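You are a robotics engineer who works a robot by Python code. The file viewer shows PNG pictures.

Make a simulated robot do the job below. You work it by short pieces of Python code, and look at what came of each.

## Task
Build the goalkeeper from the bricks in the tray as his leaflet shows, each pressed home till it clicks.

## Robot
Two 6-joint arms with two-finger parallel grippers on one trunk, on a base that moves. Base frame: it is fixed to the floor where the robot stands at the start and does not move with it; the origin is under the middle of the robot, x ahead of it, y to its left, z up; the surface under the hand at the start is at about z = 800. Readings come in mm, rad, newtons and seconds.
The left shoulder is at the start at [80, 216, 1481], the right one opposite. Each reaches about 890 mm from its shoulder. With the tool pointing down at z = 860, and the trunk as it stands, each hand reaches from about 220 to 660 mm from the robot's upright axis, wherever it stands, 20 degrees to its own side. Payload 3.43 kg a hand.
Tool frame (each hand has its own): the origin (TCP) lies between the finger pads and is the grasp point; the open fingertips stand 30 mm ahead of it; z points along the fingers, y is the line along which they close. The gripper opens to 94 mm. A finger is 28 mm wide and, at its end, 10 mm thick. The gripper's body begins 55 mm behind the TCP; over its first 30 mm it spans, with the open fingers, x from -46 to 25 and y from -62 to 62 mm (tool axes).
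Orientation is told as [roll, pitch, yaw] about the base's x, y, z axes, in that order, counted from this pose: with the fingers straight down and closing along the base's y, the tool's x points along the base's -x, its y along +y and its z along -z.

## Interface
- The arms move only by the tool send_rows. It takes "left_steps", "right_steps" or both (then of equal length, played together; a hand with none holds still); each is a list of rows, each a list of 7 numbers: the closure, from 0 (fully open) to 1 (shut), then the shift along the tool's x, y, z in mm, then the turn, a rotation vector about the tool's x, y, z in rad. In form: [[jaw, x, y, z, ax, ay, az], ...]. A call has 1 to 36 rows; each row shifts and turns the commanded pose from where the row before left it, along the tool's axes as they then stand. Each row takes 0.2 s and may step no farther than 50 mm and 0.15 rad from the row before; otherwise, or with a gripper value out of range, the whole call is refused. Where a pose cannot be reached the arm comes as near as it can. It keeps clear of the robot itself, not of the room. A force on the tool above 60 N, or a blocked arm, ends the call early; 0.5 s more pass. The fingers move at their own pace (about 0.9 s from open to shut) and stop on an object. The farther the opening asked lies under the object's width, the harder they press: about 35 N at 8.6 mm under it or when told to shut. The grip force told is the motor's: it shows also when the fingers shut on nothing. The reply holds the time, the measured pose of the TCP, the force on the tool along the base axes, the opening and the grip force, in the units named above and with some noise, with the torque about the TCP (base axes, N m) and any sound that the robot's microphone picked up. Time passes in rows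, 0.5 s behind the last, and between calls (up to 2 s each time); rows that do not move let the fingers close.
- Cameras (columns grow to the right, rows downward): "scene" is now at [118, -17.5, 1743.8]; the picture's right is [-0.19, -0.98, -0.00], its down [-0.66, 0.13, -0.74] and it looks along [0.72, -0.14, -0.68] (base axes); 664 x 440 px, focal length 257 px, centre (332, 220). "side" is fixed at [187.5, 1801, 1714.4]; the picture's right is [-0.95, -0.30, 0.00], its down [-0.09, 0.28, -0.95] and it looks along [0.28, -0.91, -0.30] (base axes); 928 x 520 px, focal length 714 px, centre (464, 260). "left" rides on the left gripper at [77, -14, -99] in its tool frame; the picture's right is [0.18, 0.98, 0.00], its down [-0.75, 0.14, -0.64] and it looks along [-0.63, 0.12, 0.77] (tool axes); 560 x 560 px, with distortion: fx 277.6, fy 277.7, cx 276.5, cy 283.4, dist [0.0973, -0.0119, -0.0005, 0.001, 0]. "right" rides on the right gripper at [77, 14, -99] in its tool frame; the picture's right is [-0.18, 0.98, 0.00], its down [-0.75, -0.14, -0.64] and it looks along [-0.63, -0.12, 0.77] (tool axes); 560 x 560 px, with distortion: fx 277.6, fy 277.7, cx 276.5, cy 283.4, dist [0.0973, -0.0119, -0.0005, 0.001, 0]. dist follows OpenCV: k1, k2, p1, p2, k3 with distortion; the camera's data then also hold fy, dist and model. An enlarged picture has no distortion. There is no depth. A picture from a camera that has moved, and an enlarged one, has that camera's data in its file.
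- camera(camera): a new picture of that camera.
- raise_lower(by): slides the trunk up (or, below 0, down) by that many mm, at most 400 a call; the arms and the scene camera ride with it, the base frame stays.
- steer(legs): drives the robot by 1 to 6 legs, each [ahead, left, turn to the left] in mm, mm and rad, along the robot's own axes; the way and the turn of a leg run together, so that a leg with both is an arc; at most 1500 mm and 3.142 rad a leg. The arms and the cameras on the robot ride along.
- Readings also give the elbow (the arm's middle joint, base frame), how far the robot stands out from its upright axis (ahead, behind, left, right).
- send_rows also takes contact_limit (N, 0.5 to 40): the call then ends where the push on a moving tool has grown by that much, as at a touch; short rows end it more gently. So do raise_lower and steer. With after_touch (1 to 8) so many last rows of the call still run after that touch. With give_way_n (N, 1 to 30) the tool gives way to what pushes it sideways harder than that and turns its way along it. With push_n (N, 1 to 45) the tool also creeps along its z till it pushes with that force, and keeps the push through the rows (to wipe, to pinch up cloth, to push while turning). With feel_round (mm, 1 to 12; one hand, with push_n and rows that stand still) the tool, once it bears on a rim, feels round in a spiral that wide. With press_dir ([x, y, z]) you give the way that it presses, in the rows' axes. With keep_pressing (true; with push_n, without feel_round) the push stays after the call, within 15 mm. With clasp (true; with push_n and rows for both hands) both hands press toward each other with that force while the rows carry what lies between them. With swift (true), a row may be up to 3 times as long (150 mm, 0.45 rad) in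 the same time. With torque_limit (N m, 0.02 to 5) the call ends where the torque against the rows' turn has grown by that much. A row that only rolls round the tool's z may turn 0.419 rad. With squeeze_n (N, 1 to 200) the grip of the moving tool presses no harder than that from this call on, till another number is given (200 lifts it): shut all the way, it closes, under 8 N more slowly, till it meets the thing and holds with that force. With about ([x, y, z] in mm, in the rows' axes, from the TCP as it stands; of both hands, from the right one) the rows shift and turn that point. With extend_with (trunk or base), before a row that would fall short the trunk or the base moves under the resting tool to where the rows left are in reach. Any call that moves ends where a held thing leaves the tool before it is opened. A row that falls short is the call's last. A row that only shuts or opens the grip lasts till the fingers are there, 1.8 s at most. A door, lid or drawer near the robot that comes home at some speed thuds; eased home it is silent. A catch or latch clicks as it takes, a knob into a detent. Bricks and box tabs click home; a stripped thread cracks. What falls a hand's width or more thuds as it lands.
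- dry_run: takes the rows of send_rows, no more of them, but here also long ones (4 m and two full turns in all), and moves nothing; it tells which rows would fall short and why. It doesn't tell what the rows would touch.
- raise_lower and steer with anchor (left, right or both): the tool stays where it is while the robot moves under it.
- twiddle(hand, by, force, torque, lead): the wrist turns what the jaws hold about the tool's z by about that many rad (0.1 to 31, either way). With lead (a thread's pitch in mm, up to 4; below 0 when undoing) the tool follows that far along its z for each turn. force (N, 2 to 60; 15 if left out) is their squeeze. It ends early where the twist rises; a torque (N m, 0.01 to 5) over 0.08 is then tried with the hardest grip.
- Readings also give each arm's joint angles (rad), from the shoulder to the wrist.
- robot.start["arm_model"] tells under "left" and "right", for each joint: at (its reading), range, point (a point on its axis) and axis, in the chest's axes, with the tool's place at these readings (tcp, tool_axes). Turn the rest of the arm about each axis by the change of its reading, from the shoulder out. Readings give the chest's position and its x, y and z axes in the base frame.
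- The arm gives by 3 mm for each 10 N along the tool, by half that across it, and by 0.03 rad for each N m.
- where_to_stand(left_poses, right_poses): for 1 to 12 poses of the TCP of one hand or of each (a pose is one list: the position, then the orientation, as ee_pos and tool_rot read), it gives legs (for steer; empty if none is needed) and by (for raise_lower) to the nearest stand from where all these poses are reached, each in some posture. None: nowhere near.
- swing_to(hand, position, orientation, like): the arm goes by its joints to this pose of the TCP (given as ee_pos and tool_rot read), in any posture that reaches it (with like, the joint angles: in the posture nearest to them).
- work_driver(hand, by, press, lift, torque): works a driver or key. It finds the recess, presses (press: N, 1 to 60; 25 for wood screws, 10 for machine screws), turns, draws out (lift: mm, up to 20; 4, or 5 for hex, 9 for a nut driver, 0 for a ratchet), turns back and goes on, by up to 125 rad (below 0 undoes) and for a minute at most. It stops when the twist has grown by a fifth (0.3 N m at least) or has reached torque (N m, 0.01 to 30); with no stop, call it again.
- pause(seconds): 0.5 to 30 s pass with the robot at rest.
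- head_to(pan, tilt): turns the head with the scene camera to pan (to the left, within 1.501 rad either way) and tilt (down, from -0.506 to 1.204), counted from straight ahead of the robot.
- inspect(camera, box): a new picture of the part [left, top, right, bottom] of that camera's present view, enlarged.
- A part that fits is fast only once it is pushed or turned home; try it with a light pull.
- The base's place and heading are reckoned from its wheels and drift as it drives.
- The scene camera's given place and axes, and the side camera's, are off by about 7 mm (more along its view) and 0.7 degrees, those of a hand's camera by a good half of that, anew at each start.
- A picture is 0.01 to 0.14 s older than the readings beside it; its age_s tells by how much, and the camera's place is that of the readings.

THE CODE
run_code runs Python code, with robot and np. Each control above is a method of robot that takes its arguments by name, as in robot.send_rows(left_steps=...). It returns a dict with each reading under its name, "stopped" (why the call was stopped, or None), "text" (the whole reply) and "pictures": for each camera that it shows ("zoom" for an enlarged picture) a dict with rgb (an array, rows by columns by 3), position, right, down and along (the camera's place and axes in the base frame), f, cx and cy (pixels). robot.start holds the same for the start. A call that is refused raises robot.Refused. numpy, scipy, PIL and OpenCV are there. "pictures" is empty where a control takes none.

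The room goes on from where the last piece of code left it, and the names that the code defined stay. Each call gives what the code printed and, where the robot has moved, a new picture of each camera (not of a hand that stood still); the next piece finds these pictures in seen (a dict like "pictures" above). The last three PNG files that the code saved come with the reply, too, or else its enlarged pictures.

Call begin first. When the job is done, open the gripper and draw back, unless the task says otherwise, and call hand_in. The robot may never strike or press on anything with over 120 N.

Request:
begin()

```text
The code runs in /workdir/runs/start0.
t: 0.0
left_ee_pos: [545.1, -61.5, 1067.7]
left_tool_rot: [0.0, 0.002, 0.001]
left_ft_force: [0.8, 1.2, 0.2]
left_torque: [0.02, 0.0, 0.01]
left_gripper_width: 94.0
left_finger_force: 0.0
left_joint angles: [-0.538, 0.585, 0.0, 1.337, 0.0, -1.922, 0.538]
left_elbow: [280.1, 96.7, 1199.1]
right_ee_pos: [302.2, -427.6, 1005.3]
right_tool_rot: [-0.002, 0.0, 0.002]
right_ft_force: [-0.2, 0.5, 0.1]
right_torque: [0.0, 0.02, -0.01]
right_gripper_width: 94.0
right_finger_force: 0.0
right_joint angles: [0.761, -0.098, 0.0, 2.084, -0.002, -1.986, -0.763]
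right_elbow: [80.0, -217.2, 1117.9]
trunk travel left (down, up): [-812.0, 28.0]
robot x, y, heading: [2.6, 0.0, -0.004]
stands out: [598.0, 390.0, 349.0, 490.0]
chest position: [0.9, 0.1, 1480.2]
chest axes: [[1.0, 0.0, -0.0002], [0.0, 1.0, 0.0001], [0.0002, -0.0001, 1.0]]
head pan, tilt: [-0.195, 0.74]
at 0 s; pictures: scene, right, left, side
```

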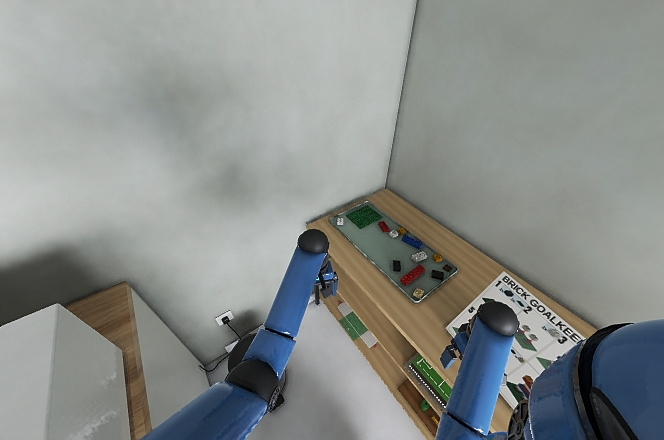

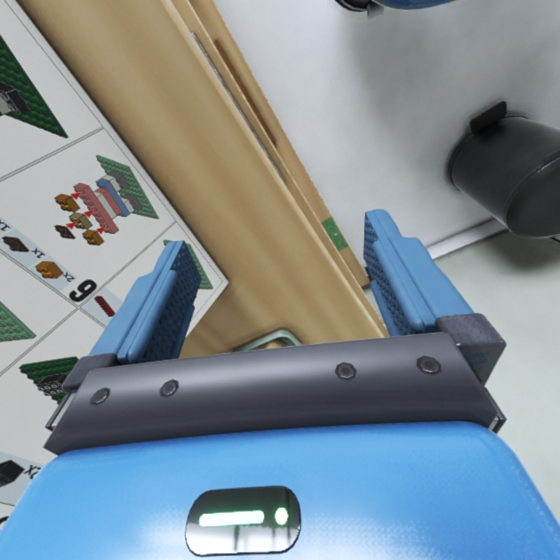

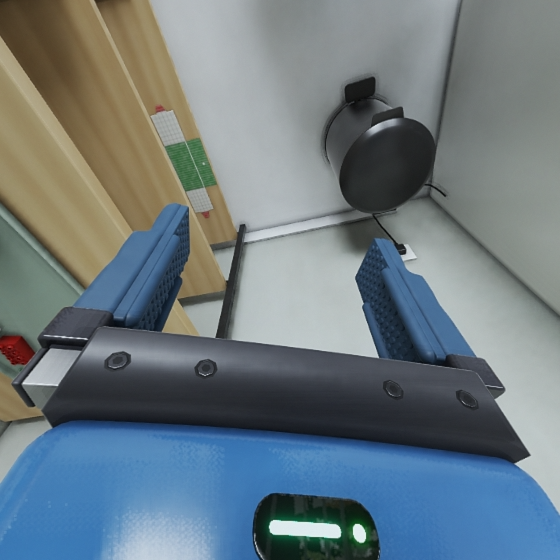

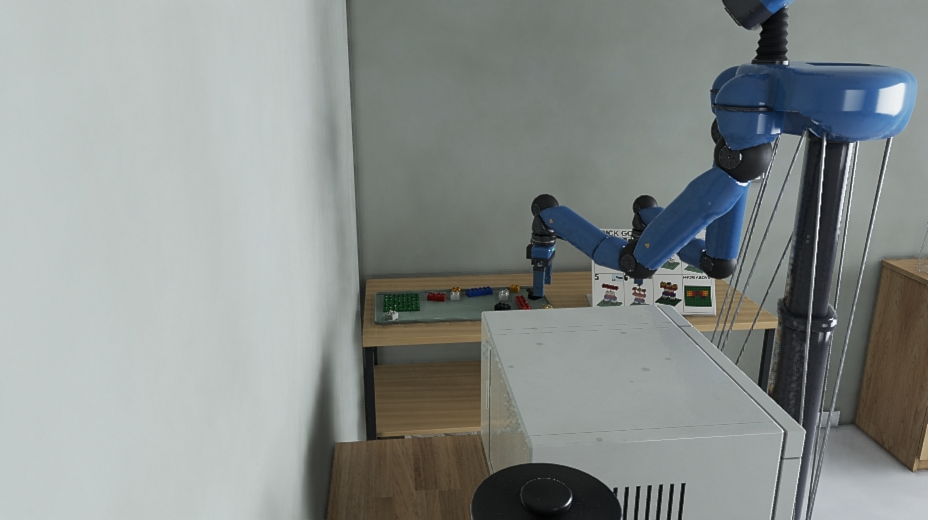

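```python
import json
print({k:(v if k!='pictures' else None) for k,v in robot.start.items() if k!='text'})
r=robot.inspect(camera='scene', box=[320,185,480,315]); print(r['text'])
r=robot.inspect(camera='side', box=[580,215,730,325]); print(r['text'])
r=robot.inspect(camera='side', box=[370,270,560,335]); print(r['text'])
```

```text
{'stopped': None, 't': 0.0, 'left_ee_pos': [545.1, -61.5, 1067.7], 'left_tool_rot': [0.0, 0.002, 0.001], 'left_ft_force': [0.8, 1.2, 0.2], 'left_torque': [0.02, 0.0, 0.01], 'left_gripper_width': 94.0, 'left_finger_force': 0.0, 'left_joint angles': [-0.538, 0.585, 0.0, 1.337, 0.0, -1.922, 0.538], 'left_elbow': [280.1, 96.7, 1199.1], 'right_ee_pos': [302.2, -427.6, 1005.3], 'right_tool_rot': [-0.002, 0.0, 0.002], 'right_ft_force': [-0.2, 0.5, 0.1], 'right_torque': [0.0, 0.02, -0.01], 'right_gripper_width': 94.0, 'right_finger_force': 0.0, 'right_joint angles': [0.761, -0.098, 0.0, 2.084, -0.002, -1.986, -0.763], 'right_elbow': [80.0, -217.2, 1117.9], 'trunk travel left (down, up)': [-812.0, 28.0], 'robot x, y, heading': [2.6, 0.0, -0.004], 'stands out': [598.0, 390.0, 349.0, 490.0], 'chest position': [0.9, 0.1, 1480.2], 'chest axes': [[1.0, 0.0, -0.0002], [0.0, 1.0, 0.0001], [0.0002, -0.0001, 1.0]], 'head pan, tilt': [-0.195, 0.74], 'pictures': None, 'arm_model': {'left': {'at': [-0.53756, 0.58416, 0.0, 1.33727, 0.0, -1.92161, 0.53809], 'range': [[-1.8675, 1.8675], [-1.15192, 2.16421], [0.0, 0.0], [0.03491, 2.56563], [-2.86234, 2.86234], [-2.00713, 2.00713], [-3.00197, 3.00197]], 'point': [[79.7, 215.8, 102.1], [79.7, 215.8, 0.2], [131.2, 185.1, -90.5], [278.0, 97.6, -281.7], [370.9, 42.2, -281.5], [545.1, -61.6, -207.2], [545.1, -61.7, -277.2]], 'axis': [[-0.0002, 0.0001, 1.0], [-0.5121, -0.8589, 0.0], [0.0, 0.0, 0.0], [-0.5121, -0.8589, 0.0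], [-0.8066, 0.4809, -0.3438], [-0.5121, -0.8589, 0.0001], [-0.0002, 0.0002, 1.0]], 'slides': [False, False, False, False, False, False, False], 'tcp': [545.1, -61.7, -412.2], 'tool_axes': [[-1.0, -0.0004, -0.0002], [-0.0004, 1.0, -0.0002], [0.0002, -0.0002, -1.0]]}, 'right': {'at': [0.76131, -0.09721, 0.0, 2.0848, -0.00122, -1.98671, -0.76288], 'range': [[-1.8675, 1.8675], [-1.15192, 2.16421], [0.0, 0.0], [0.03491, 2.56563], [-2.86234, 2.86234], [-2.00713, 2.00713], [-3.00197, 3.00197]], 'point': [[79.7, -215.5, 102.1], [79.7, -215.5, 0.2], [72.1, -208.2, -108.0], [81.0, -216.6, -364.1], [159.1, -291.1, -356.8], [302.0, -427.3, -269.3], [302.0, -427.4, -339.3]], 'axis': [[0.0002, -0.0001, -1.0], [-0.6898, -0.724, -0.0001], [0.0, 0.0, 0.0], [-0.6898, -0.724, -0.0001], [0.662, -0.6308, 0.4049], [-0.6902, -0.7236, 0.0011], [0.0, -0.0015, -1.0]], 'slides': [False, False, False, False, False, False, False], 'tcp': [302.0, -427.6, -474.3], 'tool_axes': [[-1.0, -0.0011, 0.0], [-0.0011, 1.0, -0.0015], [0.0, -0.0015, -1.0]]}}}
3.38 times; it has an f, cx and cy of its own
4.73 times; it has an f, cx and cy of its own
4.88 times; it has an f, cx and cy of its own
at 0 s; pictures: 002_zoom.png, 003_zoom.png, 004_zoom.png
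```

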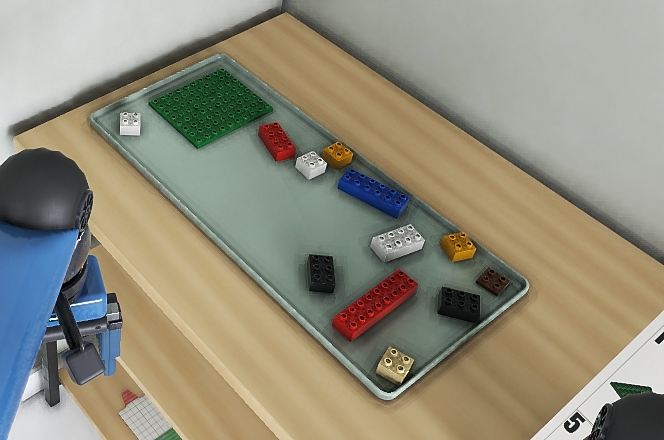

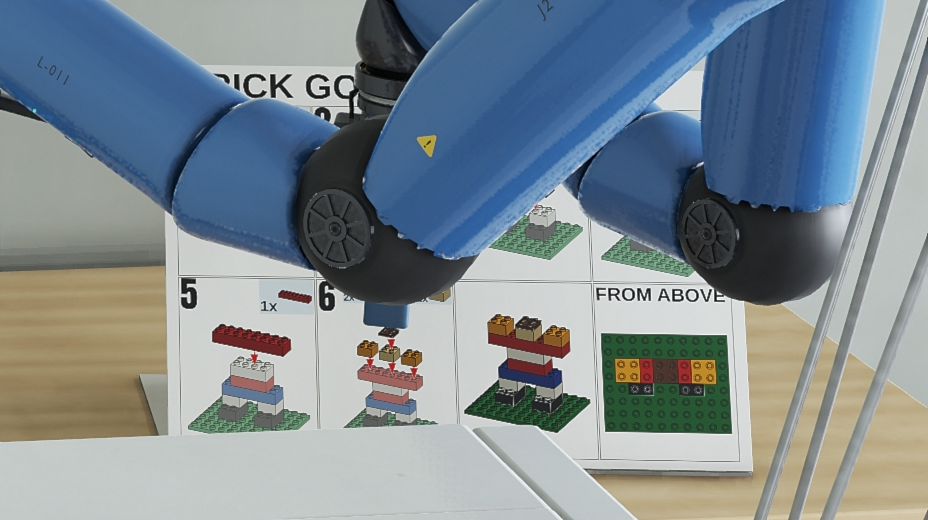

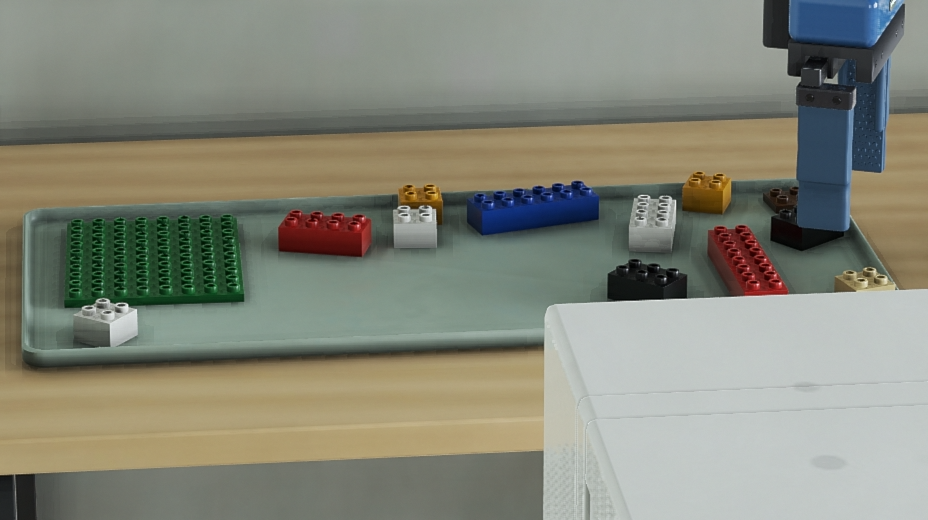

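```python
import numpy as np, cv2
from PIL import Image
from scipy.spatial.transform import Rotation as Rot
np.set_printoptions(precision=3,suppress=True,linewidth=160)
def ray(p,u,v):
    if 'dist' in p and p['dist'] is not None:
        K=np.array([[p['f'],0,p['cx']],[0,p.get('fy',p['f']),p['cy']],[0,0,1]])
        x,y=cv2.undistortPoints(np.array([[[u,v]]],float),K,np.array(p['dist'],float))[0,0]
    else:
        x=(u-p['cx'])/p['f'];y=(v-p['cy'])/p['f']
    d=np.array(p['right'])*x+np.array(p['down'])*y+np.array(p['along'])
    return np.array(p['position'],float),d/np.linalg.norm(d)
def hit(p,u,v,z):
    o,d=ray(p,u,v); return o+d*(z-o[2])/d[2]
P=robot.start['pictures']
print({k:v for k,v in P['left'].items() if k!='rgb'})
s=P['scene']
for n,(u,v) in dict(tab_fl=(306,224),tab_bl=(387,188),tab_f=(432,412),tab_b=(597,329),tray1=(329,220),tray2=(367,201),tray3=(459,270),tray4=(417,304),plate=(363,215),leaf1=(446,327),leaf2=(505,271)).items():
    print(n,hit(s,u,v,800))
```

```text
{'position': array([ 469.1,  -77.5, 1167.8]), 'right': array([-0.185,  0.983,  0.001]), 'down': array([0.752, 0.141, 0.643]), 'along': array([ 0.632,  0.119, -0.765]), 'f': 277.6, 'cx': 276.5, 'cy': 283.4, 'fy': 277.7, 'dist': array([ 0.097, -0.012, -0.001,  0.001,  0.   ]), 'model': 'radial', 'age_s': 0.024}
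tab_fl [1125.931  -74.936  800.   ]
tab_bl [1355.778 -615.454  800.   ]
tab_f [ 236.027 -346.135  800.   ]
tab_b [  349.826 -1067.61    800.   ]
tray1 [1133.203 -201.568  800.   ]
tray2 [1253.311 -453.221  800.   ]
tray3 [ 693.301 -712.187  800.   ]
tray4 [ 574.399 -455.11   800.   ]
plate [1136.981 -394.685  800.   ]
leaf1 [ 465.704 -520.806  800.   ]
leaf2 [ 648.409 -910.955  800.   ]
at 0 s; pictures: none, as the robot has not moved
```

```python
def save(p,name): Image.fromarray(np.asarray(p['rgb'])).save(name)
tv=np.array([0.956,0.293,0]); nv=np.array([0.293,-0.956,0])
def tn(p): return np.array([p@tv,p@nv,p[2]])
l=P['left']
print('bin base',tn(hit(l,360,140,0)),'bin lid',[tn(hit(l,388,165,z)) for z in (250,300,350)])
print('skirting',tn(hit(l,250,240,0)),tn(hit(l,395,213,0)),'leg',tn(hit(l,242,228,0)), 'corner',tn(hit(l,430,195,0)))
print('scene bin',[tn(hit(s,255,360,z)) for z in (250,300,350)])
print('cab',tn(hit(s,210,385,0)),tn(hit(s,127,283,900)))
r=robot.head_to(pan=0.0,tilt=1.15); print(r['text'])
a=robot.camera(camera='scene')['pictures']['scene']; save(a,'a.png')
r=robot.head_to(pan=-1.3,tilt=0.9)
b=robot.camera(camera='scene')['pictures']['scene']; save(b,'b.png')
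```

```text
bin base [739.139 -68.97    0.   ] bin lid [array([ 753.901, -101.022,  250.   ]), array([736.024, -83.994, 300.   ]), array([718.147, -66.967, 350.   ])]
skirting [1114.408  416.936    0.   ] [1054.489 -248.923    0.   ] leg [1046.654  442.851    0.   ] corner [ 990.583 -376.979    0.   ]
scene bin [array([756.34 , -72.363, 250.   ]), array([734.628, -68.224, 300.   ]), array([712.917, -64.085, 350.   ])]
cab [ 855.48  -365.441    0.   ] [ 976.817 -375.034  900.   ]
t: 1.3
left_ee_pos: [545.0, -61.5, 1067.7]
left_tool_rot: [0.0, 0.002, 0.001]
left_ft_force: [0.2, 0.1, 0.4]
left_torque: [0.01, -0.02, 0.0]
left_gripper_width: 94.0
left_finger_force: 0.0
left_joint angles: [-0.538, 0.585, 0.0, 1.337, 0.0, -1.922, 0.538]
left_elbow: [280.1, 96.7, 1199.1]
right_ee_pos: [302.1, -427.6, 1005.3]
right_tool_rot: [-0.002, 0.0, 0.002]
right_ft_force: [0.2, 0.1, -0.4]
right_torque: [-0.02, -0.03, 0.01]
right_gripper_width: 94.0
right_finger_force: 0.0
right_joint angles: [0.761, -0.098, 0.0, 2.084, -0.002, -1.986, -0.763]
right_elbow: [80.0, -217.2, 1117.9]
trunk travel left (down, up): [-812.0, 28.0]
robot x, y, heading: [2.6, 0.0, -0.004]
stands out: [598.0, 390.0, 349.0, 490.0]
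chest position: [0.7, 0.1, 1480.2]
chest axes: [[1.0, 0.0, -0.0001], [0.0, 1.0, 0.0001], [0.0001, -0.0001, 1.0]]
head pan, tilt: [0.0, 1.15]
at 3 s; pictures: scene, side, a.png, b.png
```

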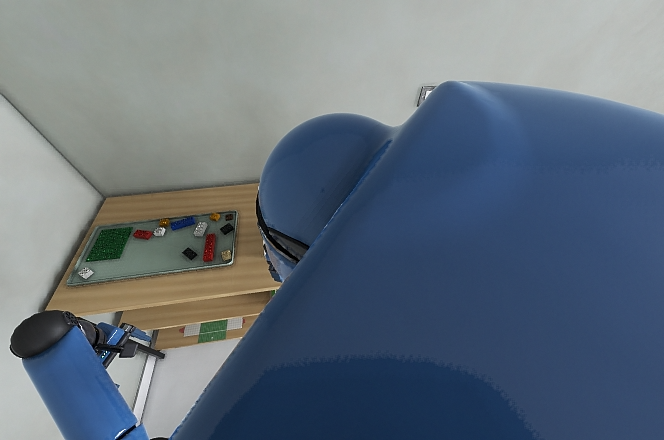

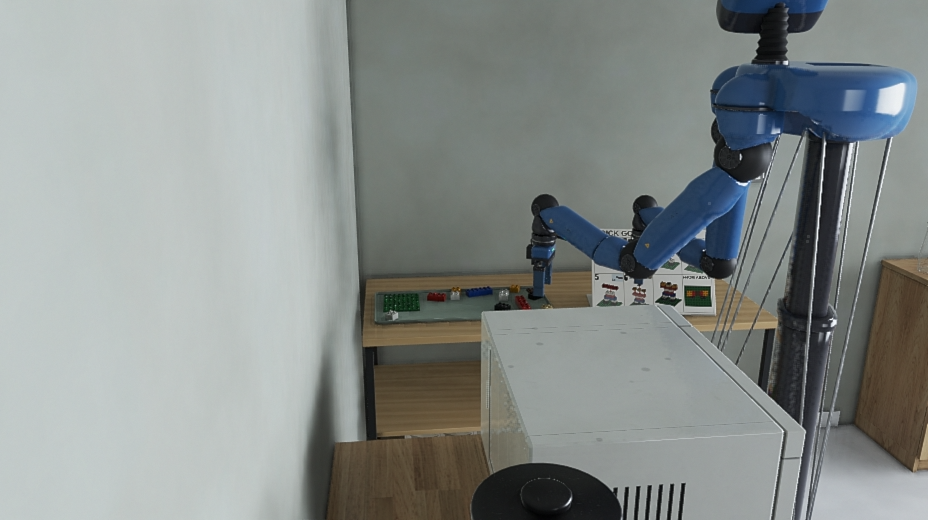

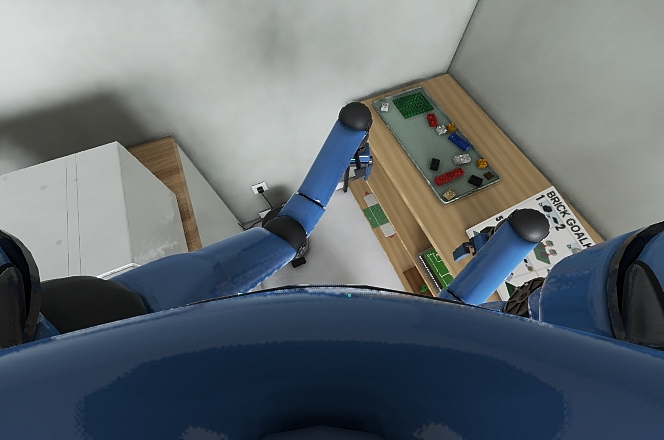

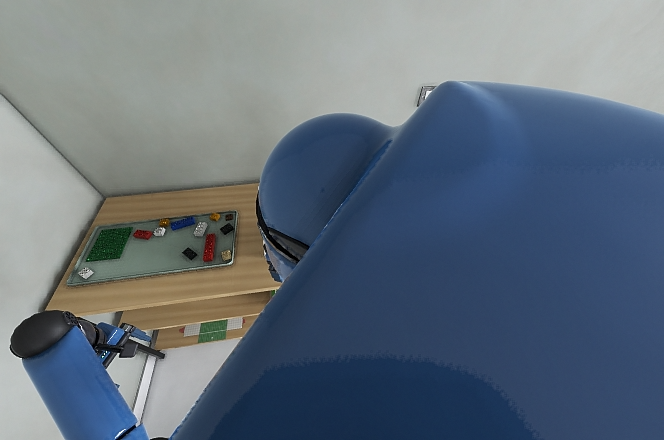

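```python
def tri(obs):
    A=np.zeros((3,3));bb=np.zeros(3)
    for p,u,v in obs:
        o,d=ray(p,u,v);M=np.eye(3)-np.outer(d,d);A+=M;bb+=M@o
    X=np.linalg.solve(A,bb)
    return X,[float(np.linalg.norm(np.cross(X-ray(p,u,v)[0],ray(p,u,v)[1]))) for p,u,v in obs]
sd=P['side']
X,e=tri([(s,363,215),(sd,401,302),(a,412,103),(b,108,244)]);print('plate',X,tn(X),e)
X,e=tri([(s,340,221),(sd,391,315),(a,385,106),(b,86,272)]);print('white',X,tn(X),e)
X,e=tri([(s,306,224),(sd,363,335),(b,45,312)]);print('corner',X,tn(X),e)
X,e=tri([(s,387,188),(sd,367,279),(b,106,197),(a,447,73)]);print('corner',X,tn(X),e)
rr=P['right']
X,e=tri([(l,360,90),(rr,488,117),(a,298,261)]);print('pedal',X,tn(X),e)
X,e=tri([(l,405,252),(s,225,318),(a,259,188)]);print('socket',X,tn(X),e)
X,e=tri([(l,388,165),(rr,555,190),(s,255,360)]);print('lid',X,tn(X),e)
for hand in ('left','right'):
    ps=[[1137,-395,860,0,0,-1.27],[1137,-395,1000,0,0,-1.27],[640,-560,830,0,0,-1.27],[700,-690,830,0,0,-1.27]]
    print(hand,robot.where_to_stand(**{hand+'_poses':ps})['text'])
    print(hand,robot.where_to_stand(**{hand+'_poses':ps[:2]})['text'])
```

```text
plate [1101.937 -384.169  827.3  ] [940.89  690.133 827.3  ] [4.053161977903309, 4.55305306915331, 5.602802063818691, 7.114106452937079]
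white [1083.456 -254.819  826.884] [961.122 561.059 826.884] [3.572909727149921, 1.4431615597049516, 6.235857065395596, 8.773966773451084]
corner [1107.462  -87.791  818.656] [1033.011  408.415  818.656] [13.969360594123097, 0.4712717333673426, 13.725321746245202]
corner [1331.774 -602.89   816.647] [1096.529  966.573  816.647] [1.8245482401119884, 2.4200697081233455, 10.900649225175929, 11.223142715159282]
pedal [550.815 225.261  10.759] [592.58  -53.961  10.759] [5.804636058102413, 5.359999962342331, 5.292457117997642]
socket [901.238 434.776 384.991] [ 988.973 -151.583  384.991] [3.2812041493914443, 4.154909218367353, 5.3934740718808]
lid [682.333 280.706 310.595] [734.557 -68.431 310.595] [11.827518983516825, 12.362375257127354, 4.260529740879474]
left legs: None
by: None
left legs: None
by: None
right legs: None
by: None
right legs: None
by: None
at 3 s; pictures: scene, side
```

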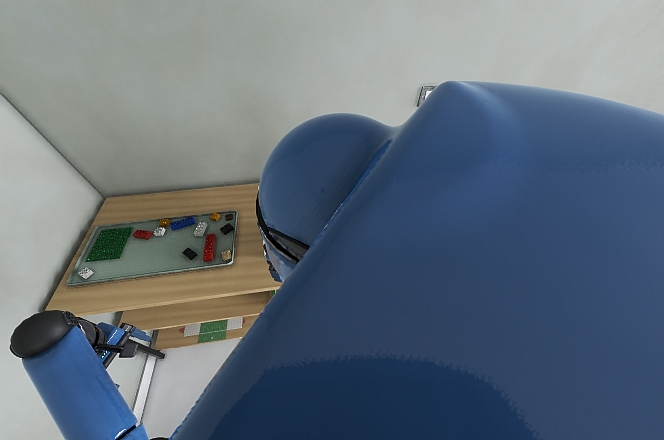

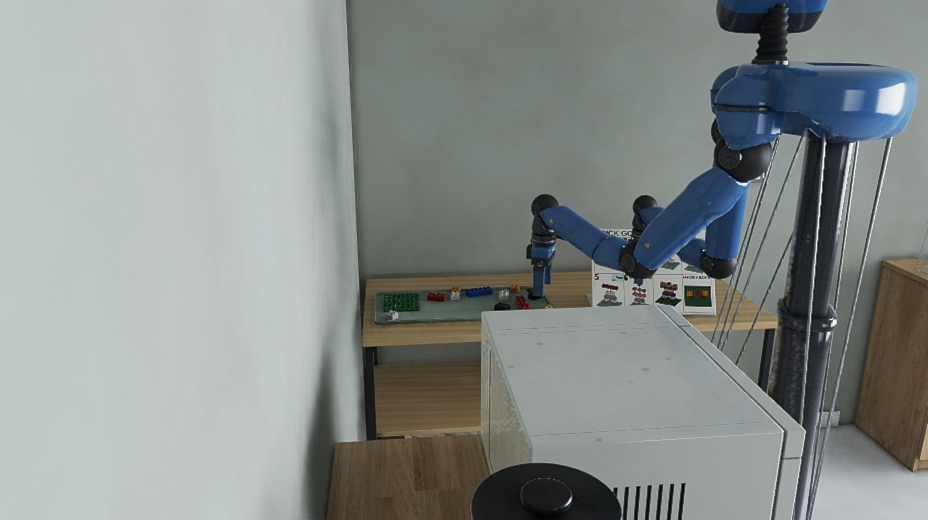

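```python
R0=np.diag([-1.,1,-1])
def rpy2R(rpy): return Rot.from_euler('xyz',rpy).as_matrix()@R0
def R2rpy(R): return Rot.from_matrix(R@R0).as_euler('xyz')
ST={'last':r,'jaw':{'left':0.,'right':0.}}
def upd(r):
    if 'left_ee_pos' in r: ST['last']=r
    return r
def pose(h):
    r=ST['last']; return np.array(r[h+'_ee_pos'],float),rpy2R(r[h+'_tool_rot'])
def mkrows(p0,Ra,p1,Rb,jaw,step=40,ang=0.13,n=None):
    dp=np.array(p1,float)-p0; rv=Rot.from_matrix(Rb@Ra.T).as_rotvec()
    if n is None: n=int(max(1,np.ceil(np.linalg.norm(dp)/step),np.ceil(np.linalg.norm(rv)/ang)))
    rows=[];R=Ra.copy();dR=Rot.from_rotvec(rv/n).as_matrix()
    for i in range(n):
        rows.append([float(jaw),*map(float,R.T@dp/n),*map(float,R.T@rv/n)]);R=dR@R
    return rows
def brief(r,h):
    return f"t={r['t']} {h} pos={r[h+'_ee_pos']} rot={r[h+'_tool_rot']} F={r[h+'_ft_force']} T={r[h+'_torque']} w={r[h+'_gripper_width']} ff={r[h+'_finger_force']} stop={r['stopped']}"
KNOWN=('t:','left_','right_','trunk travel','robot x','stands out','chest ','head pan')
def extra(r): return [x for x in r['text'].split('\n') if not x.startswith(KNOWN)]
def send(h,rows,quiet=False,**kw):
    r=upd(robot.send_rows(**{h+'_steps':rows},**kw)); ST['jaw'][h]=rows[-1][0]
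    if not quiet or r['stopped'] or extra(r): print(brief(r,h),extra(r))
    return r
def goto(h,p=None,rpy=None,R=None,jaw=None,step=40,ang=0.13,quiet=False,**kw):
    p0,Ra=pose(h)
    if p is None:p=p0
    if R is None: R=Ra if rpy is None else rpy2R(rpy)
    if jaw is None: jaw=ST['jaw'][h]
    rows=mkrows(p0,Ra,p,R,jaw,step,ang)
    while rows:
        r=send(h,rows[:36],quiet=quiet,**kw);rows=rows[36:]
        if r['stopped']:break
    return r
upd(robot.head_to(pan=-0.3,tilt=0.8))
r=goto('left',[480,0,1070],[0,0,-2.9])
print(r['text'])
```

```text
t=8.0 left pos=[510.3, -27.3, 1067.3] rot=[0.004, -0.002, -1.641] F=[0.6, 0.2, 0.0] T=[0.01, -0.01, 0.06] w=94.0 ff=0.0 stop=None ['left hand out of reach, approached as far as the arm can: row 14 (row 14: joint 5 at its end (1 is at the shoulder); short by 6.0 mm and 0.122 rad)', "left joints allow a turn about the tool's z of: [1.745, -4.014]"]
t: 8.0
left_ee_pos: [510.3, -27.3, 1067.3]
left_tool_rot: [0.004, -0.002, -1.641]
left_ft_force: [0.6, 0.2, 0.0]
left_torque: [0.01, -0.01, 0.06]
left_gripper_width: 94.0
left_finger_force: 0.0
left_joint angles: [-0.515, 0.447, 0.0, 1.567, 0.0, -2.011, -1.126]
left_elbow: [244.6, 124.2, 1168.5]
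left hand out of reach, approached as far as the arm can: row 14 (row 14: joint 5 at its end (1 is at the shoulder); short by 6.0 mm and 0.122 rad)
right_ee_pos: [302.4, -427.7, 1005.0]
right_tool_rot: [-0.002, 0.0, 0.002]
right_ft_force: [0.1, 0.2, 0.2]
right_torque: [0.01, 0.03, -0.02]
right_gripper_width: 94.0
right_finger_force: 0.1
right_joint angles: [0.761, -0.096, 0.0, 2.084, -0.002, -1.986, -0.763]
right_elbow: [80.0, -217.2, 1117.9]
left joints allow a turn about the tool's z of: [1.745, -4.014]
trunk travel left (down, up): [-812.0, 28.0]
robot x, y, heading: [2.6, 0.0, -0.004]
stands out: [573.0, 390.0, 349.0, 490.0]
chest position: [0.9, 0.1, 1480.2]
chest axes: [[1.0, 0.0, -0.0002], [0.0, 1.0, 0.0001], [0.0002, -0.0001, 1.0]]
head pan, tilt: [-0.298, 0.799]
at 8 s; pictures: scene, left, side
```

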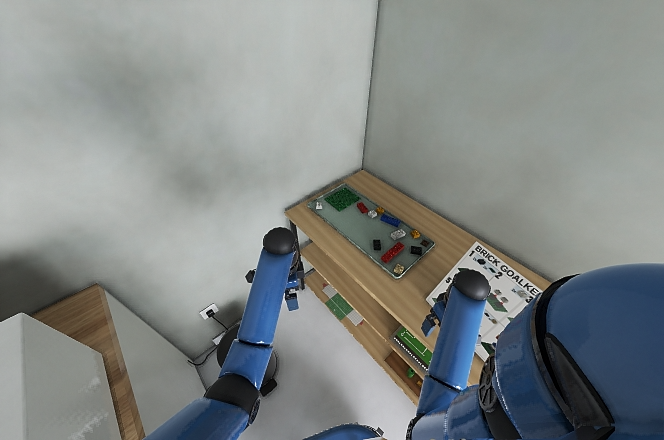

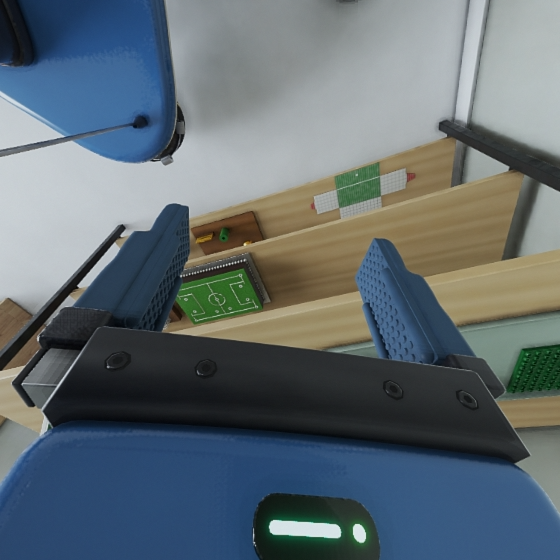

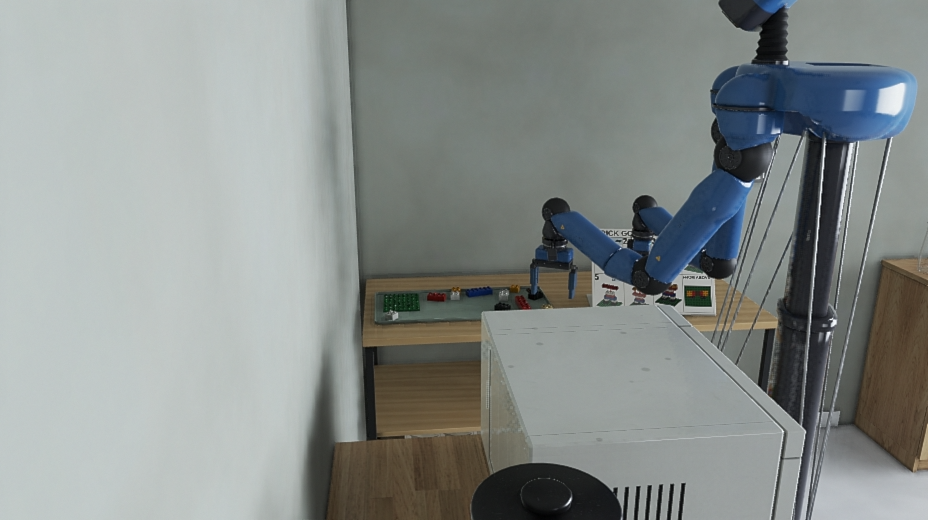

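```python
l2=seen['left']
r=goto('left',[540,-20,1050],[0,0,-3.0])
l3=robot.camera(camera='left')['pictures']['left']
```

```text
t=10.8 left pos=[540.1, -19.9, 1050.1] rot=[0.0, 0.0, -2.998] F=[0.7, 0.3, -0.2] T=[-0.01, -0.02, 0.0] w=94.0 ff=0.0 stop=None ["left joints allow a turn about the tool's z of: [0.349, -5.411]"]
at 11 s; pictures: scene, left, side
```

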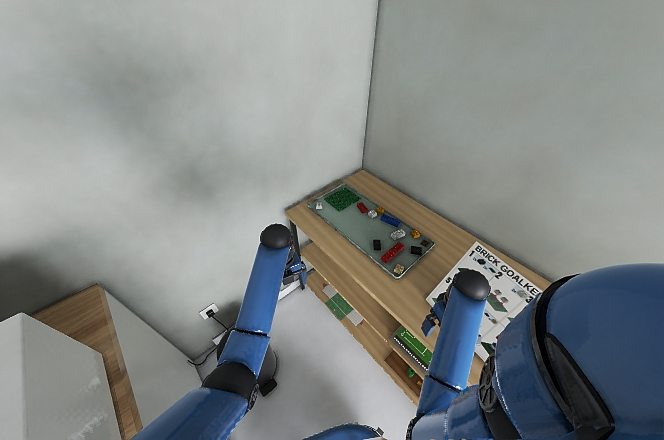

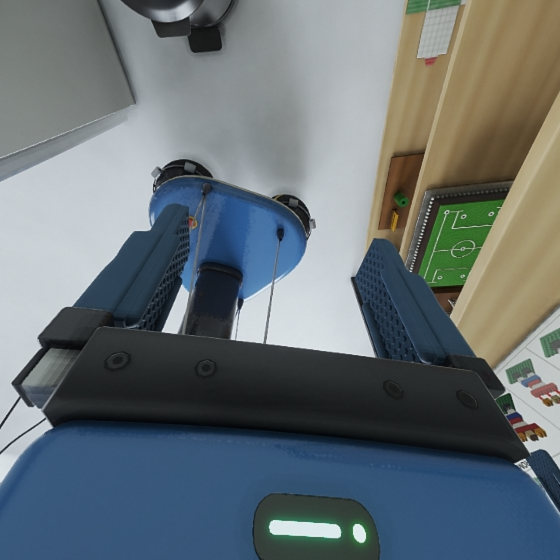

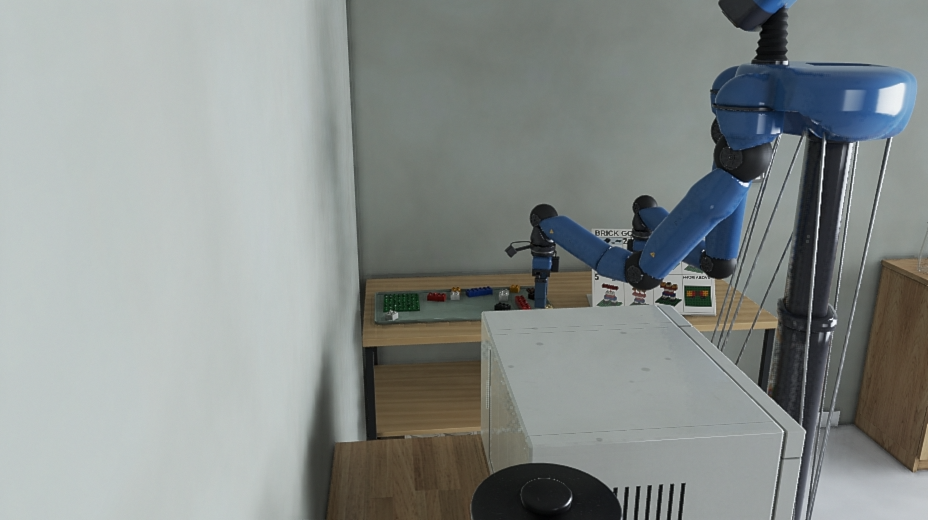

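```python
ang=np.radians(24.0)
tv=np.array([np.cos(ang),np.sin(ang),0]); nv=np.array([np.sin(ang),-np.cos(ang),0])
for z in (100,200,280):
    print(z,[hit(l3,u,v,z)[:2].round() for u,v in [(152,175),(165,163),(190,160),(212,173),(245,188),(275,196),(295,195),(312,215),(315,225),(305,252),(270,285),(150,210)]])
print('tri cable anchor',tri([(l3,281,233),(l2,141,122)]))
print('tri wheel tab',tri([(l3,314,224),(l2,167,160),(seen['scene'],381,433)]))
print('pedal',[tn(hit(l3,u,v,15)).round() for u,v in [(192,52),(221,50)]])
print('bin base',[tn(hit(l3,u,v,0)).round() for u,v in [(237,0),(228,18),(200,28)]])
print('cab',tn(hit(l3,135,103,0)),tn(hit(l3,97,0,0)))
print('table foot',tn(hit(l2,440,124,0)),tn(hit(l2,122,226,0)),tn(hit(l3,353,279,0)))
for z in (100,150,200,820): print('shelf edge',z,[tn(hit(l3,u,v,z)).round() for u,v in [(404,0),(385,130),(368,240)]])
print('top edge',[tn(hit(l2,u,v,815)).round() for u,v in [(200,330),(350,298),(555,257)]])
print('tray',[tn(hit(s,u,v,822)).round() for u,v in [(329,220),(367,201),(459,270),(417,304),(363,215),(446,327),(505,271)]])
save(robot.inspect(camera='left',box=[120,130,340,350])['pictures']['zoom'],'a.png')
```

```text
100 [array([124., 315.]), array([182., 274.]), array([222., 193.]), array([205., 114.]), array([192., -13.]), array([ 200., -130.]), array([ 228., -202.]), array([ 174., -298.]), array([ 137., -328.]), array([   0., -340.]), array([-235., -251.]), array([-19., 318.])]
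200 [array([171., 286.]), array([223., 249.]), array([260., 176.]), array([244., 103.]), array([232., -11.]), array([ 239., -117.]), array([ 265., -182.]), array([ 216., -269.]), array([ 182., -296.]), array([  59., -307.]), array([-154., -227.]), array([ 41., 288.])]
280 [array([208., 262.]), array([256., 228.]), array([290., 161.]), array([275.,  95.]), array([264., -10.]), array([ 271., -107.]), array([ 295., -167.]), array([ 249., -246.]), array([ 219., -270.]), array([ 106., -281.]), array([ -89., -207.]), array([ 90., 264.])]
tri cable anchor (array([ 158.106, -164.864,  289.286]), [3.048872853248571, 3.048872853248495])
tri wheel tab (array([ 167.326, -293.239,  160.874]), [9.130153299817199, 2.5374418851325546, 9.35521139673541])
pedal [array([551., -13.,  15.]), array([549.,  75.,  15.])]
bin base [array([643., 141.,   0.]), array([612., 109.,   0.]), array([599.,  23.,   0.])]
cab [ 440.112 -246.003    0.   ] [ 667.194 -244.192    0.   ]
table foot [965.501 560.298   0.   ] [-383.888  557.713    0.   ] [-398.761  564.324    0.   ]
shelf edge 100 [array([593., 572., 100.]), array([311., 580., 100.]), array([-103.,  581.,  100.])]
shelf edge 150 [array([591., 556., 150.]), array([323., 564., 150.]), array([-71., 565., 150.])]
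shelf edge 200 [array([590., 541., 200.]), array([335., 548., 200.]), array([-39., 549., 200.])]
shelf edge 820 [array([572., 348., 820.]), array([484., 350., 820.]), array([354., 350., 820.])]
top edge [array([215., 508., 815.]), array([501., 510., 815.]), array([786., 514., 815.])]
tray [array([933., 632., 822.]), array([941., 904., 822.]), array([338., 912., 822.]), array([334., 636., 822.]), array([860., 805., 822.]), array([211., 651., 822.]), array([ 219., 1072.,  822.])]
at 11 s; pictures: a.png
```

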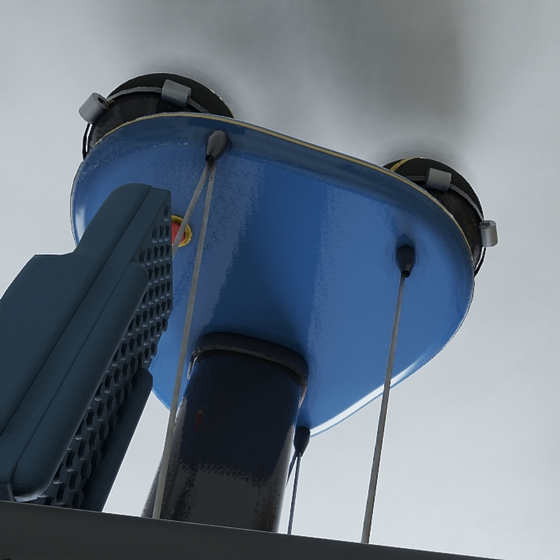

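```python
print('leaflet TL',tn(tri([(s,505,271),(sd,593,230)])[0]))
r=goto('left',[480,260,1040],[0,0,0.0])
r=upd(robot.steer(legs=[[0,0,-np.radians(66)+0.004]])); print(r['text'])
upd(robot.head_to(pan=0.0,tilt=0.85))
```

```text
leaflet TL [ 178.205  786.469 1074.319]
t=13.4 left pos=[514.2, 102.0, 1044.3] rot=[0.007, -0.005, -1.688] F=[-0.7, -0.3, 0.4] T=[-0.01, 0.01, -0.02] w=94.0 ff=0.1 stop=None ['left hand out of reach, approached as far as the arm can: row 11 (row 11: joint 5 at its end (1 is at the shoulder); short by 6.0 mm and 0.07 rad)', "left joints allow a turn about the tool's z of: [1.571, -4.363]"]
t: 16.5
left_ee_pos: [298.5, -430.8, 1044.8]
left_tool_rot: [0.008, -0.005, -2.85]
left_ft_force: [-0.7, -0.9, 0.3]
left_torque: [0.03, -0.01, -0.02]
left_gripper_width: 94.0
left_finger_force: 0.1
left_joint angles: [-0.255, 0.307, 0.0, 1.709, 0.003, -2.011, -1.435]
left_elbow: [249.5, -128.0, 1146.3]
right_ee_pos: [-272.4, -448.9, 1005.4]
right_tool_rot: [0.001, 0.0, -1.159]
right_ft_force: [-0.6, 0.3, -0.1]
right_torque: [-0.04, 0.0, 0.0]
right_gripper_width: 94.0
right_finger_force: 0.1
right_joint angles: [0.761, -0.098, 0.0, 2.084, 0.0, -1.986, -0.763]
right_elbow: [-165.0, -160.8, 1115.4]
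trunk travel left (down, up): [-812.0, 28.0]
robot x, y, heading: [1.0, 2.6, -1.158]
stands out: [578.0, 372.0, 335.0, 490.0]
chest position: [0.2, -1.0, 1480.8]
chest axes: [[0.4, -0.9165, -0.0001], [0.9165, 0.4, 0.0006], [-0.0005, -0.0003, 1.0]]
head pan, tilt: [-0.298, 0.799]
at 18 s; pictures: scene, right, left, side
```

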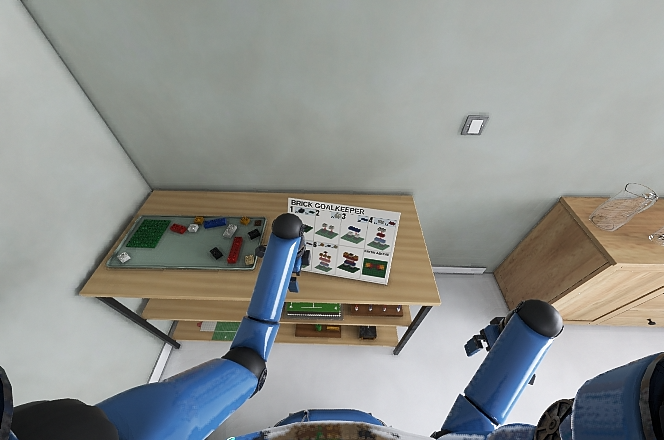

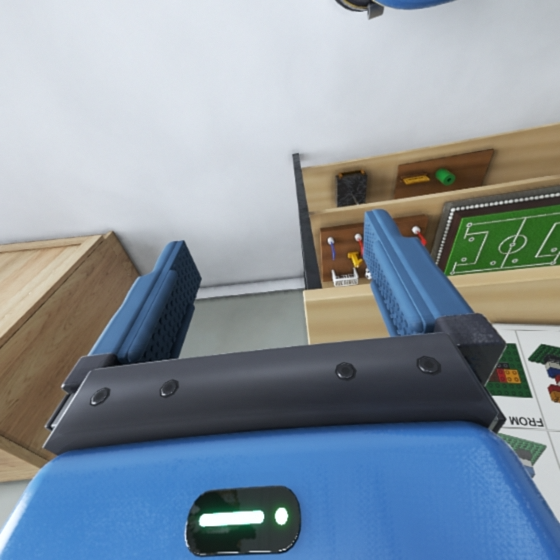

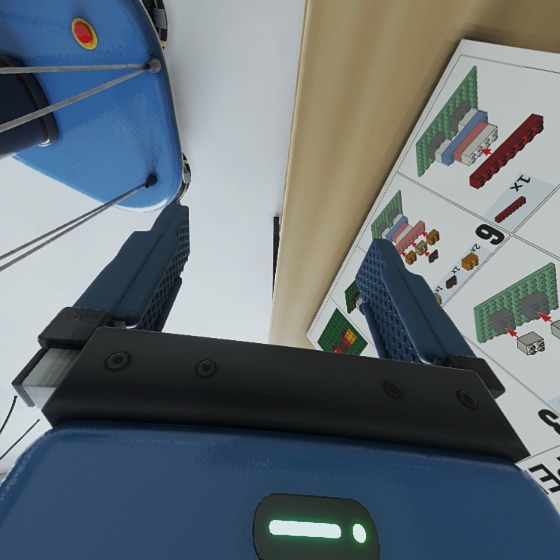

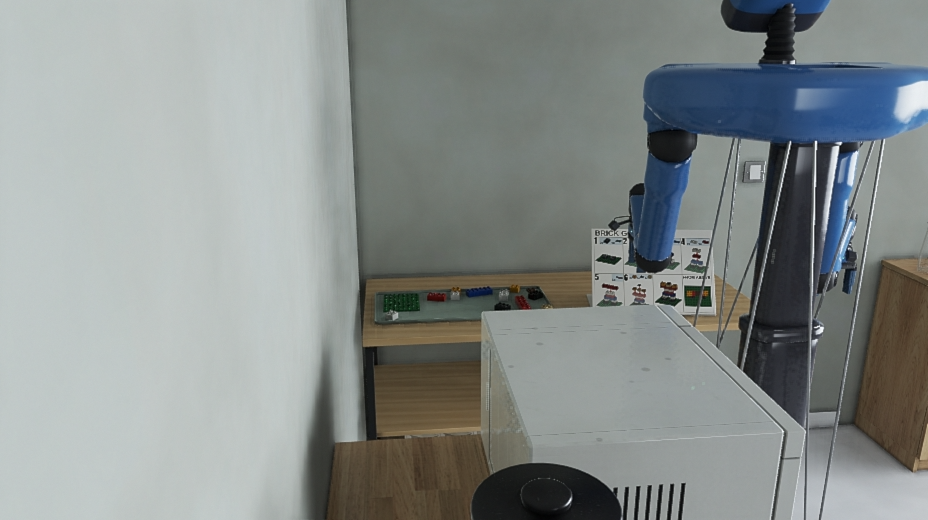

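```python
PSI=-np.radians(66.0)
RW=Rot.from_euler('z',PSI).as_matrix()   # work frame: X into the table, Y left
def W(p): return RW.T@np.array(p,float)
def B(p): return RW@np.array(p,float)
def RWy(yaw=0,pitch=0,roll=0): return RW@Rot.from_euler('xyz',[roll,pitch,yaw]).as_matrix()@R0
class Short(Exception): pass
def wbrief(r,h):
    R=rpy2R(r[h+'_tool_rot']); e=Rot.from_matrix(RW.T@R@R0).as_euler('xyz')
    return f"t={r['t']} {h} W={W(r[h+'_ee_pos']).round(1)} rpy={e.round(3)} F={W(r[h+'_ft_force']).round(1)} T={W(r[h+'_torque']).round(2)} w={r[h+'_gripper_width']} ff={r[h+'_finger_force']} stop={r['stopped']}"
def send(h,rows,quiet=False,**kw):
    r=upd(robot.send_rows(**{h+'_steps':rows},**kw)); ST['jaw'][h]=rows[-1][0]
    ex=[x for x in extra(r) if 'joints allow a turn' not in x]
    if not quiet or r['stopped'] or ex: print(wbrief(r,h),ex if ex else '')
    if any('out of reach' in x for x in ex): raise Short(ex)
    return r
def gw(p,yaw=0,pitch=0,roll=0,h='left',**kw):
    r=goto(h,B(p),R=RWy(yaw,pitch,roll),**kw)
    if r['stopped'] and 'contact_limit' not in kw: raise Short(r['stopped'])
    return r
def zoom(cam,box,name=None):
    p=robot.inspect(camera=cam,box=[int(round(x)) for x in box])['pictures']['zoom']
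    if name: save(p,name)
    return p
gw([500,120,1000],yaw=-1.2)
gw([480,300,1020],yaw=0)
z1=zoom('scene',[280,192,410,288],'a.png')
z2=zoom('scene',[284,196,394,250],'b.png')
z3=zoom('scene',[282,232,394,288],'c.png')
```

```text
t=19.6 left W=[502.6 118.5 999.9] rpy=[-0.002 -0.002 -1.205] F=[-1.6 -0.8  0.2] T=[0.01 0.01 0.02] w=94.0 ff=0.0 stop=None 
t=22.0 left W=[ 478.6  299.5 1019.7] rpy=[ 0.002 -0.003  0.002] F=[ 0.1 -0.5 -0.2] T=[ 0.02 -0.01 -0.01] w=94.0 ff=0.1 stop=None
at 22 s; pictures: scene, left, side, a.png, b.png, c.png
```

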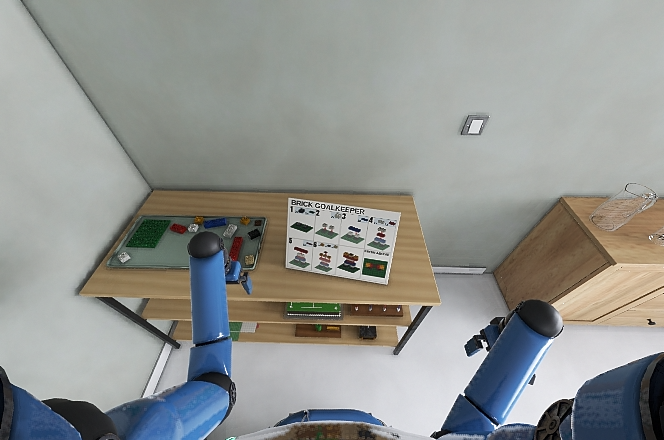

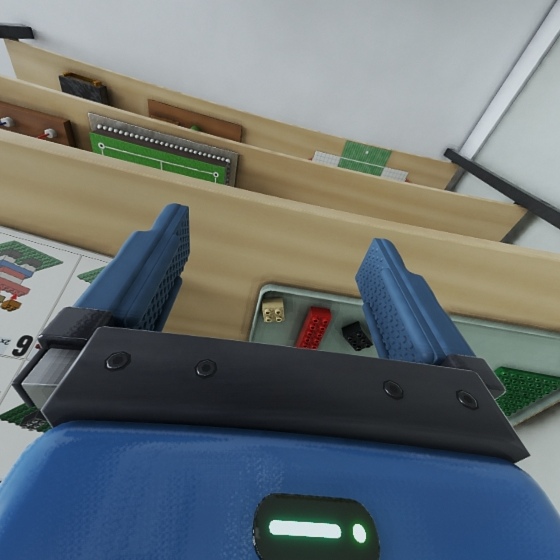

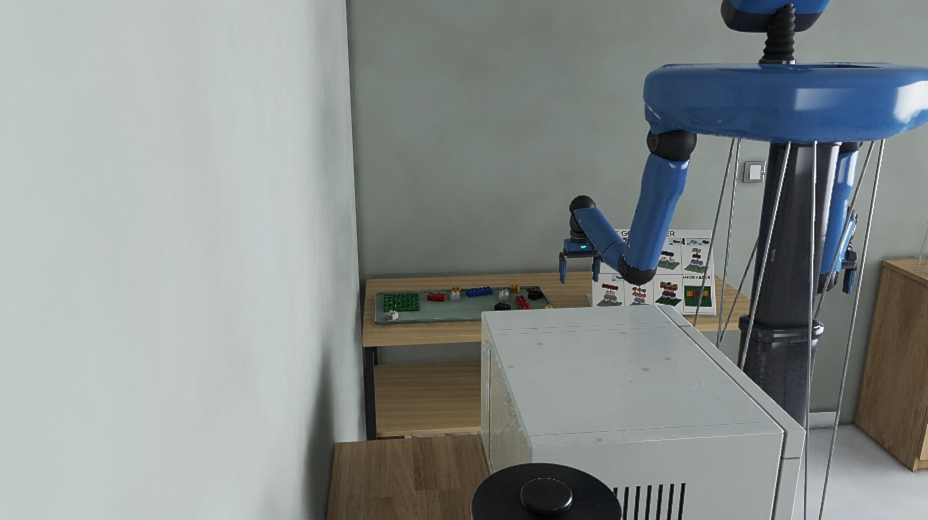

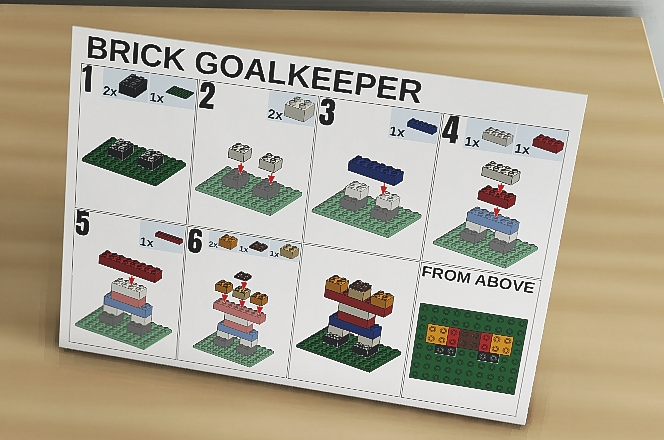

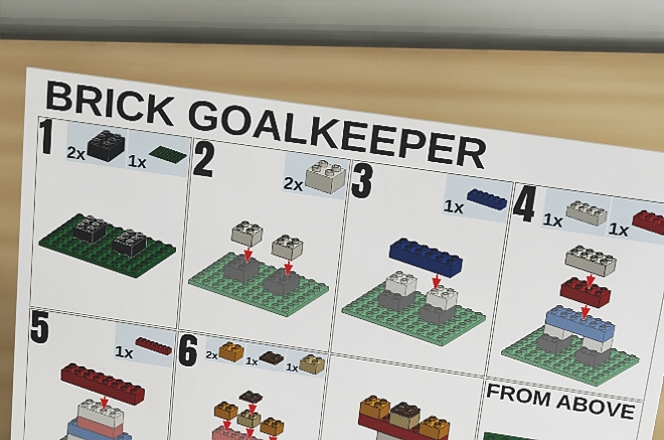

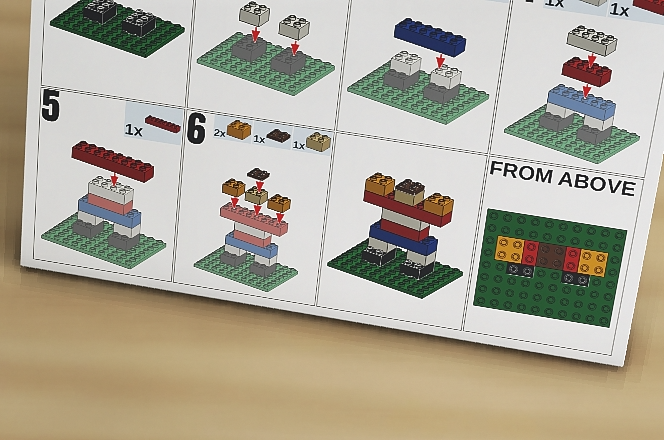

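```python
gw([480,120,1040],yaw=-0.2,pitch=-0.4)
gw([480,20,1060],yaw=-0.15,pitch=-0.85)
p=robot.camera(camera='left')['pictures']['left']
```

```text
t=23.6 left W=[ 479.7  120.2 1038.1] rpy=[ 0.002 -0.397 -0.196] F=[ 0.8 -0.2  0. ] T=[ 0.01 -0.02  0.01] w=94.0 ff=0.0 stop=None 
t=25.0 left W=[ 480.4   18.5 1065.7] rpy=[-0.006 -0.851 -0.15 ] F=[0.4 1.  0.5] T=[-0.02  0.04 -0.02] w=94.0 ff=0.1 stop=None
at 25 s; pictures: scene, left, side
```

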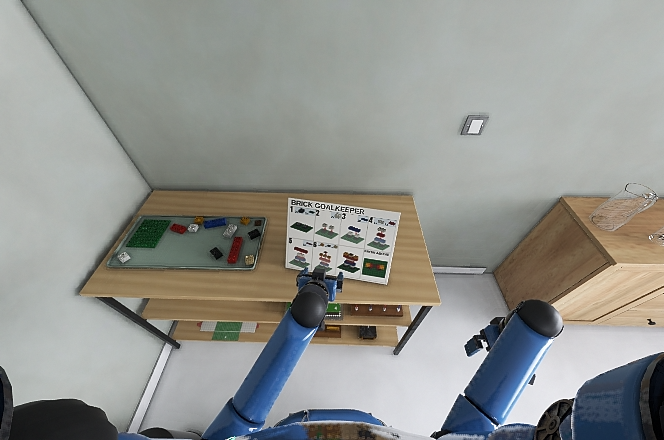

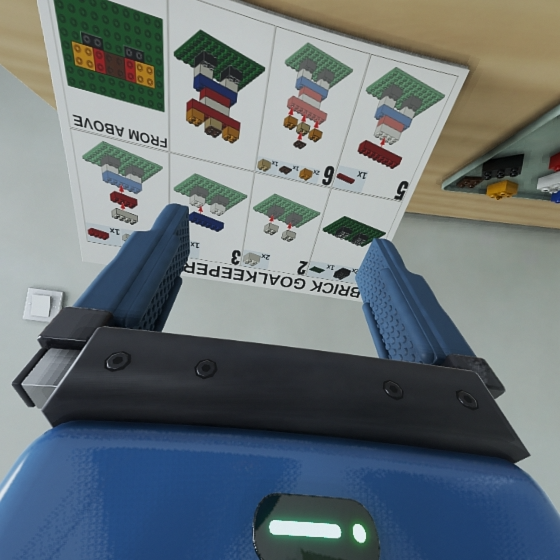

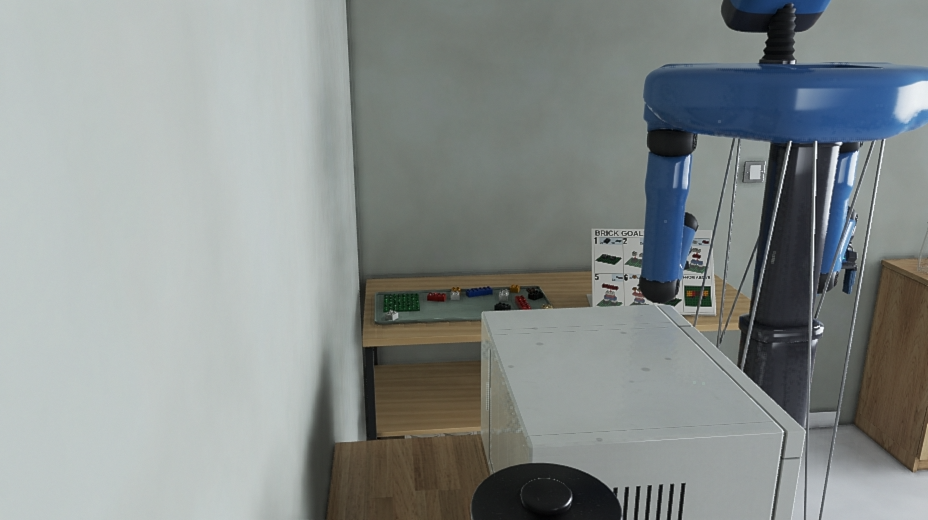

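```python
def zz(box,cam='left'): return np.rot90(np.asarray(zoom(cam,box)['rgb']),2)
Image.fromarray(np.hstack([zz([165,20,285,140]),zz([45,0,175,130])])).save('a.png')
Image.fromarray(np.hstack([zz([310,195,400,285]),zz([240,180,330,270]),zz([165,160,255,250])])).save('b.png')
Image.fromarray(np.hstack([zz([70,135,180,245]),zz([330,60,460,190]),zz([240,35,390,185])])).save('c.png')
```

```text
at 25 s; pictures: a.png, b.png, c.png
```

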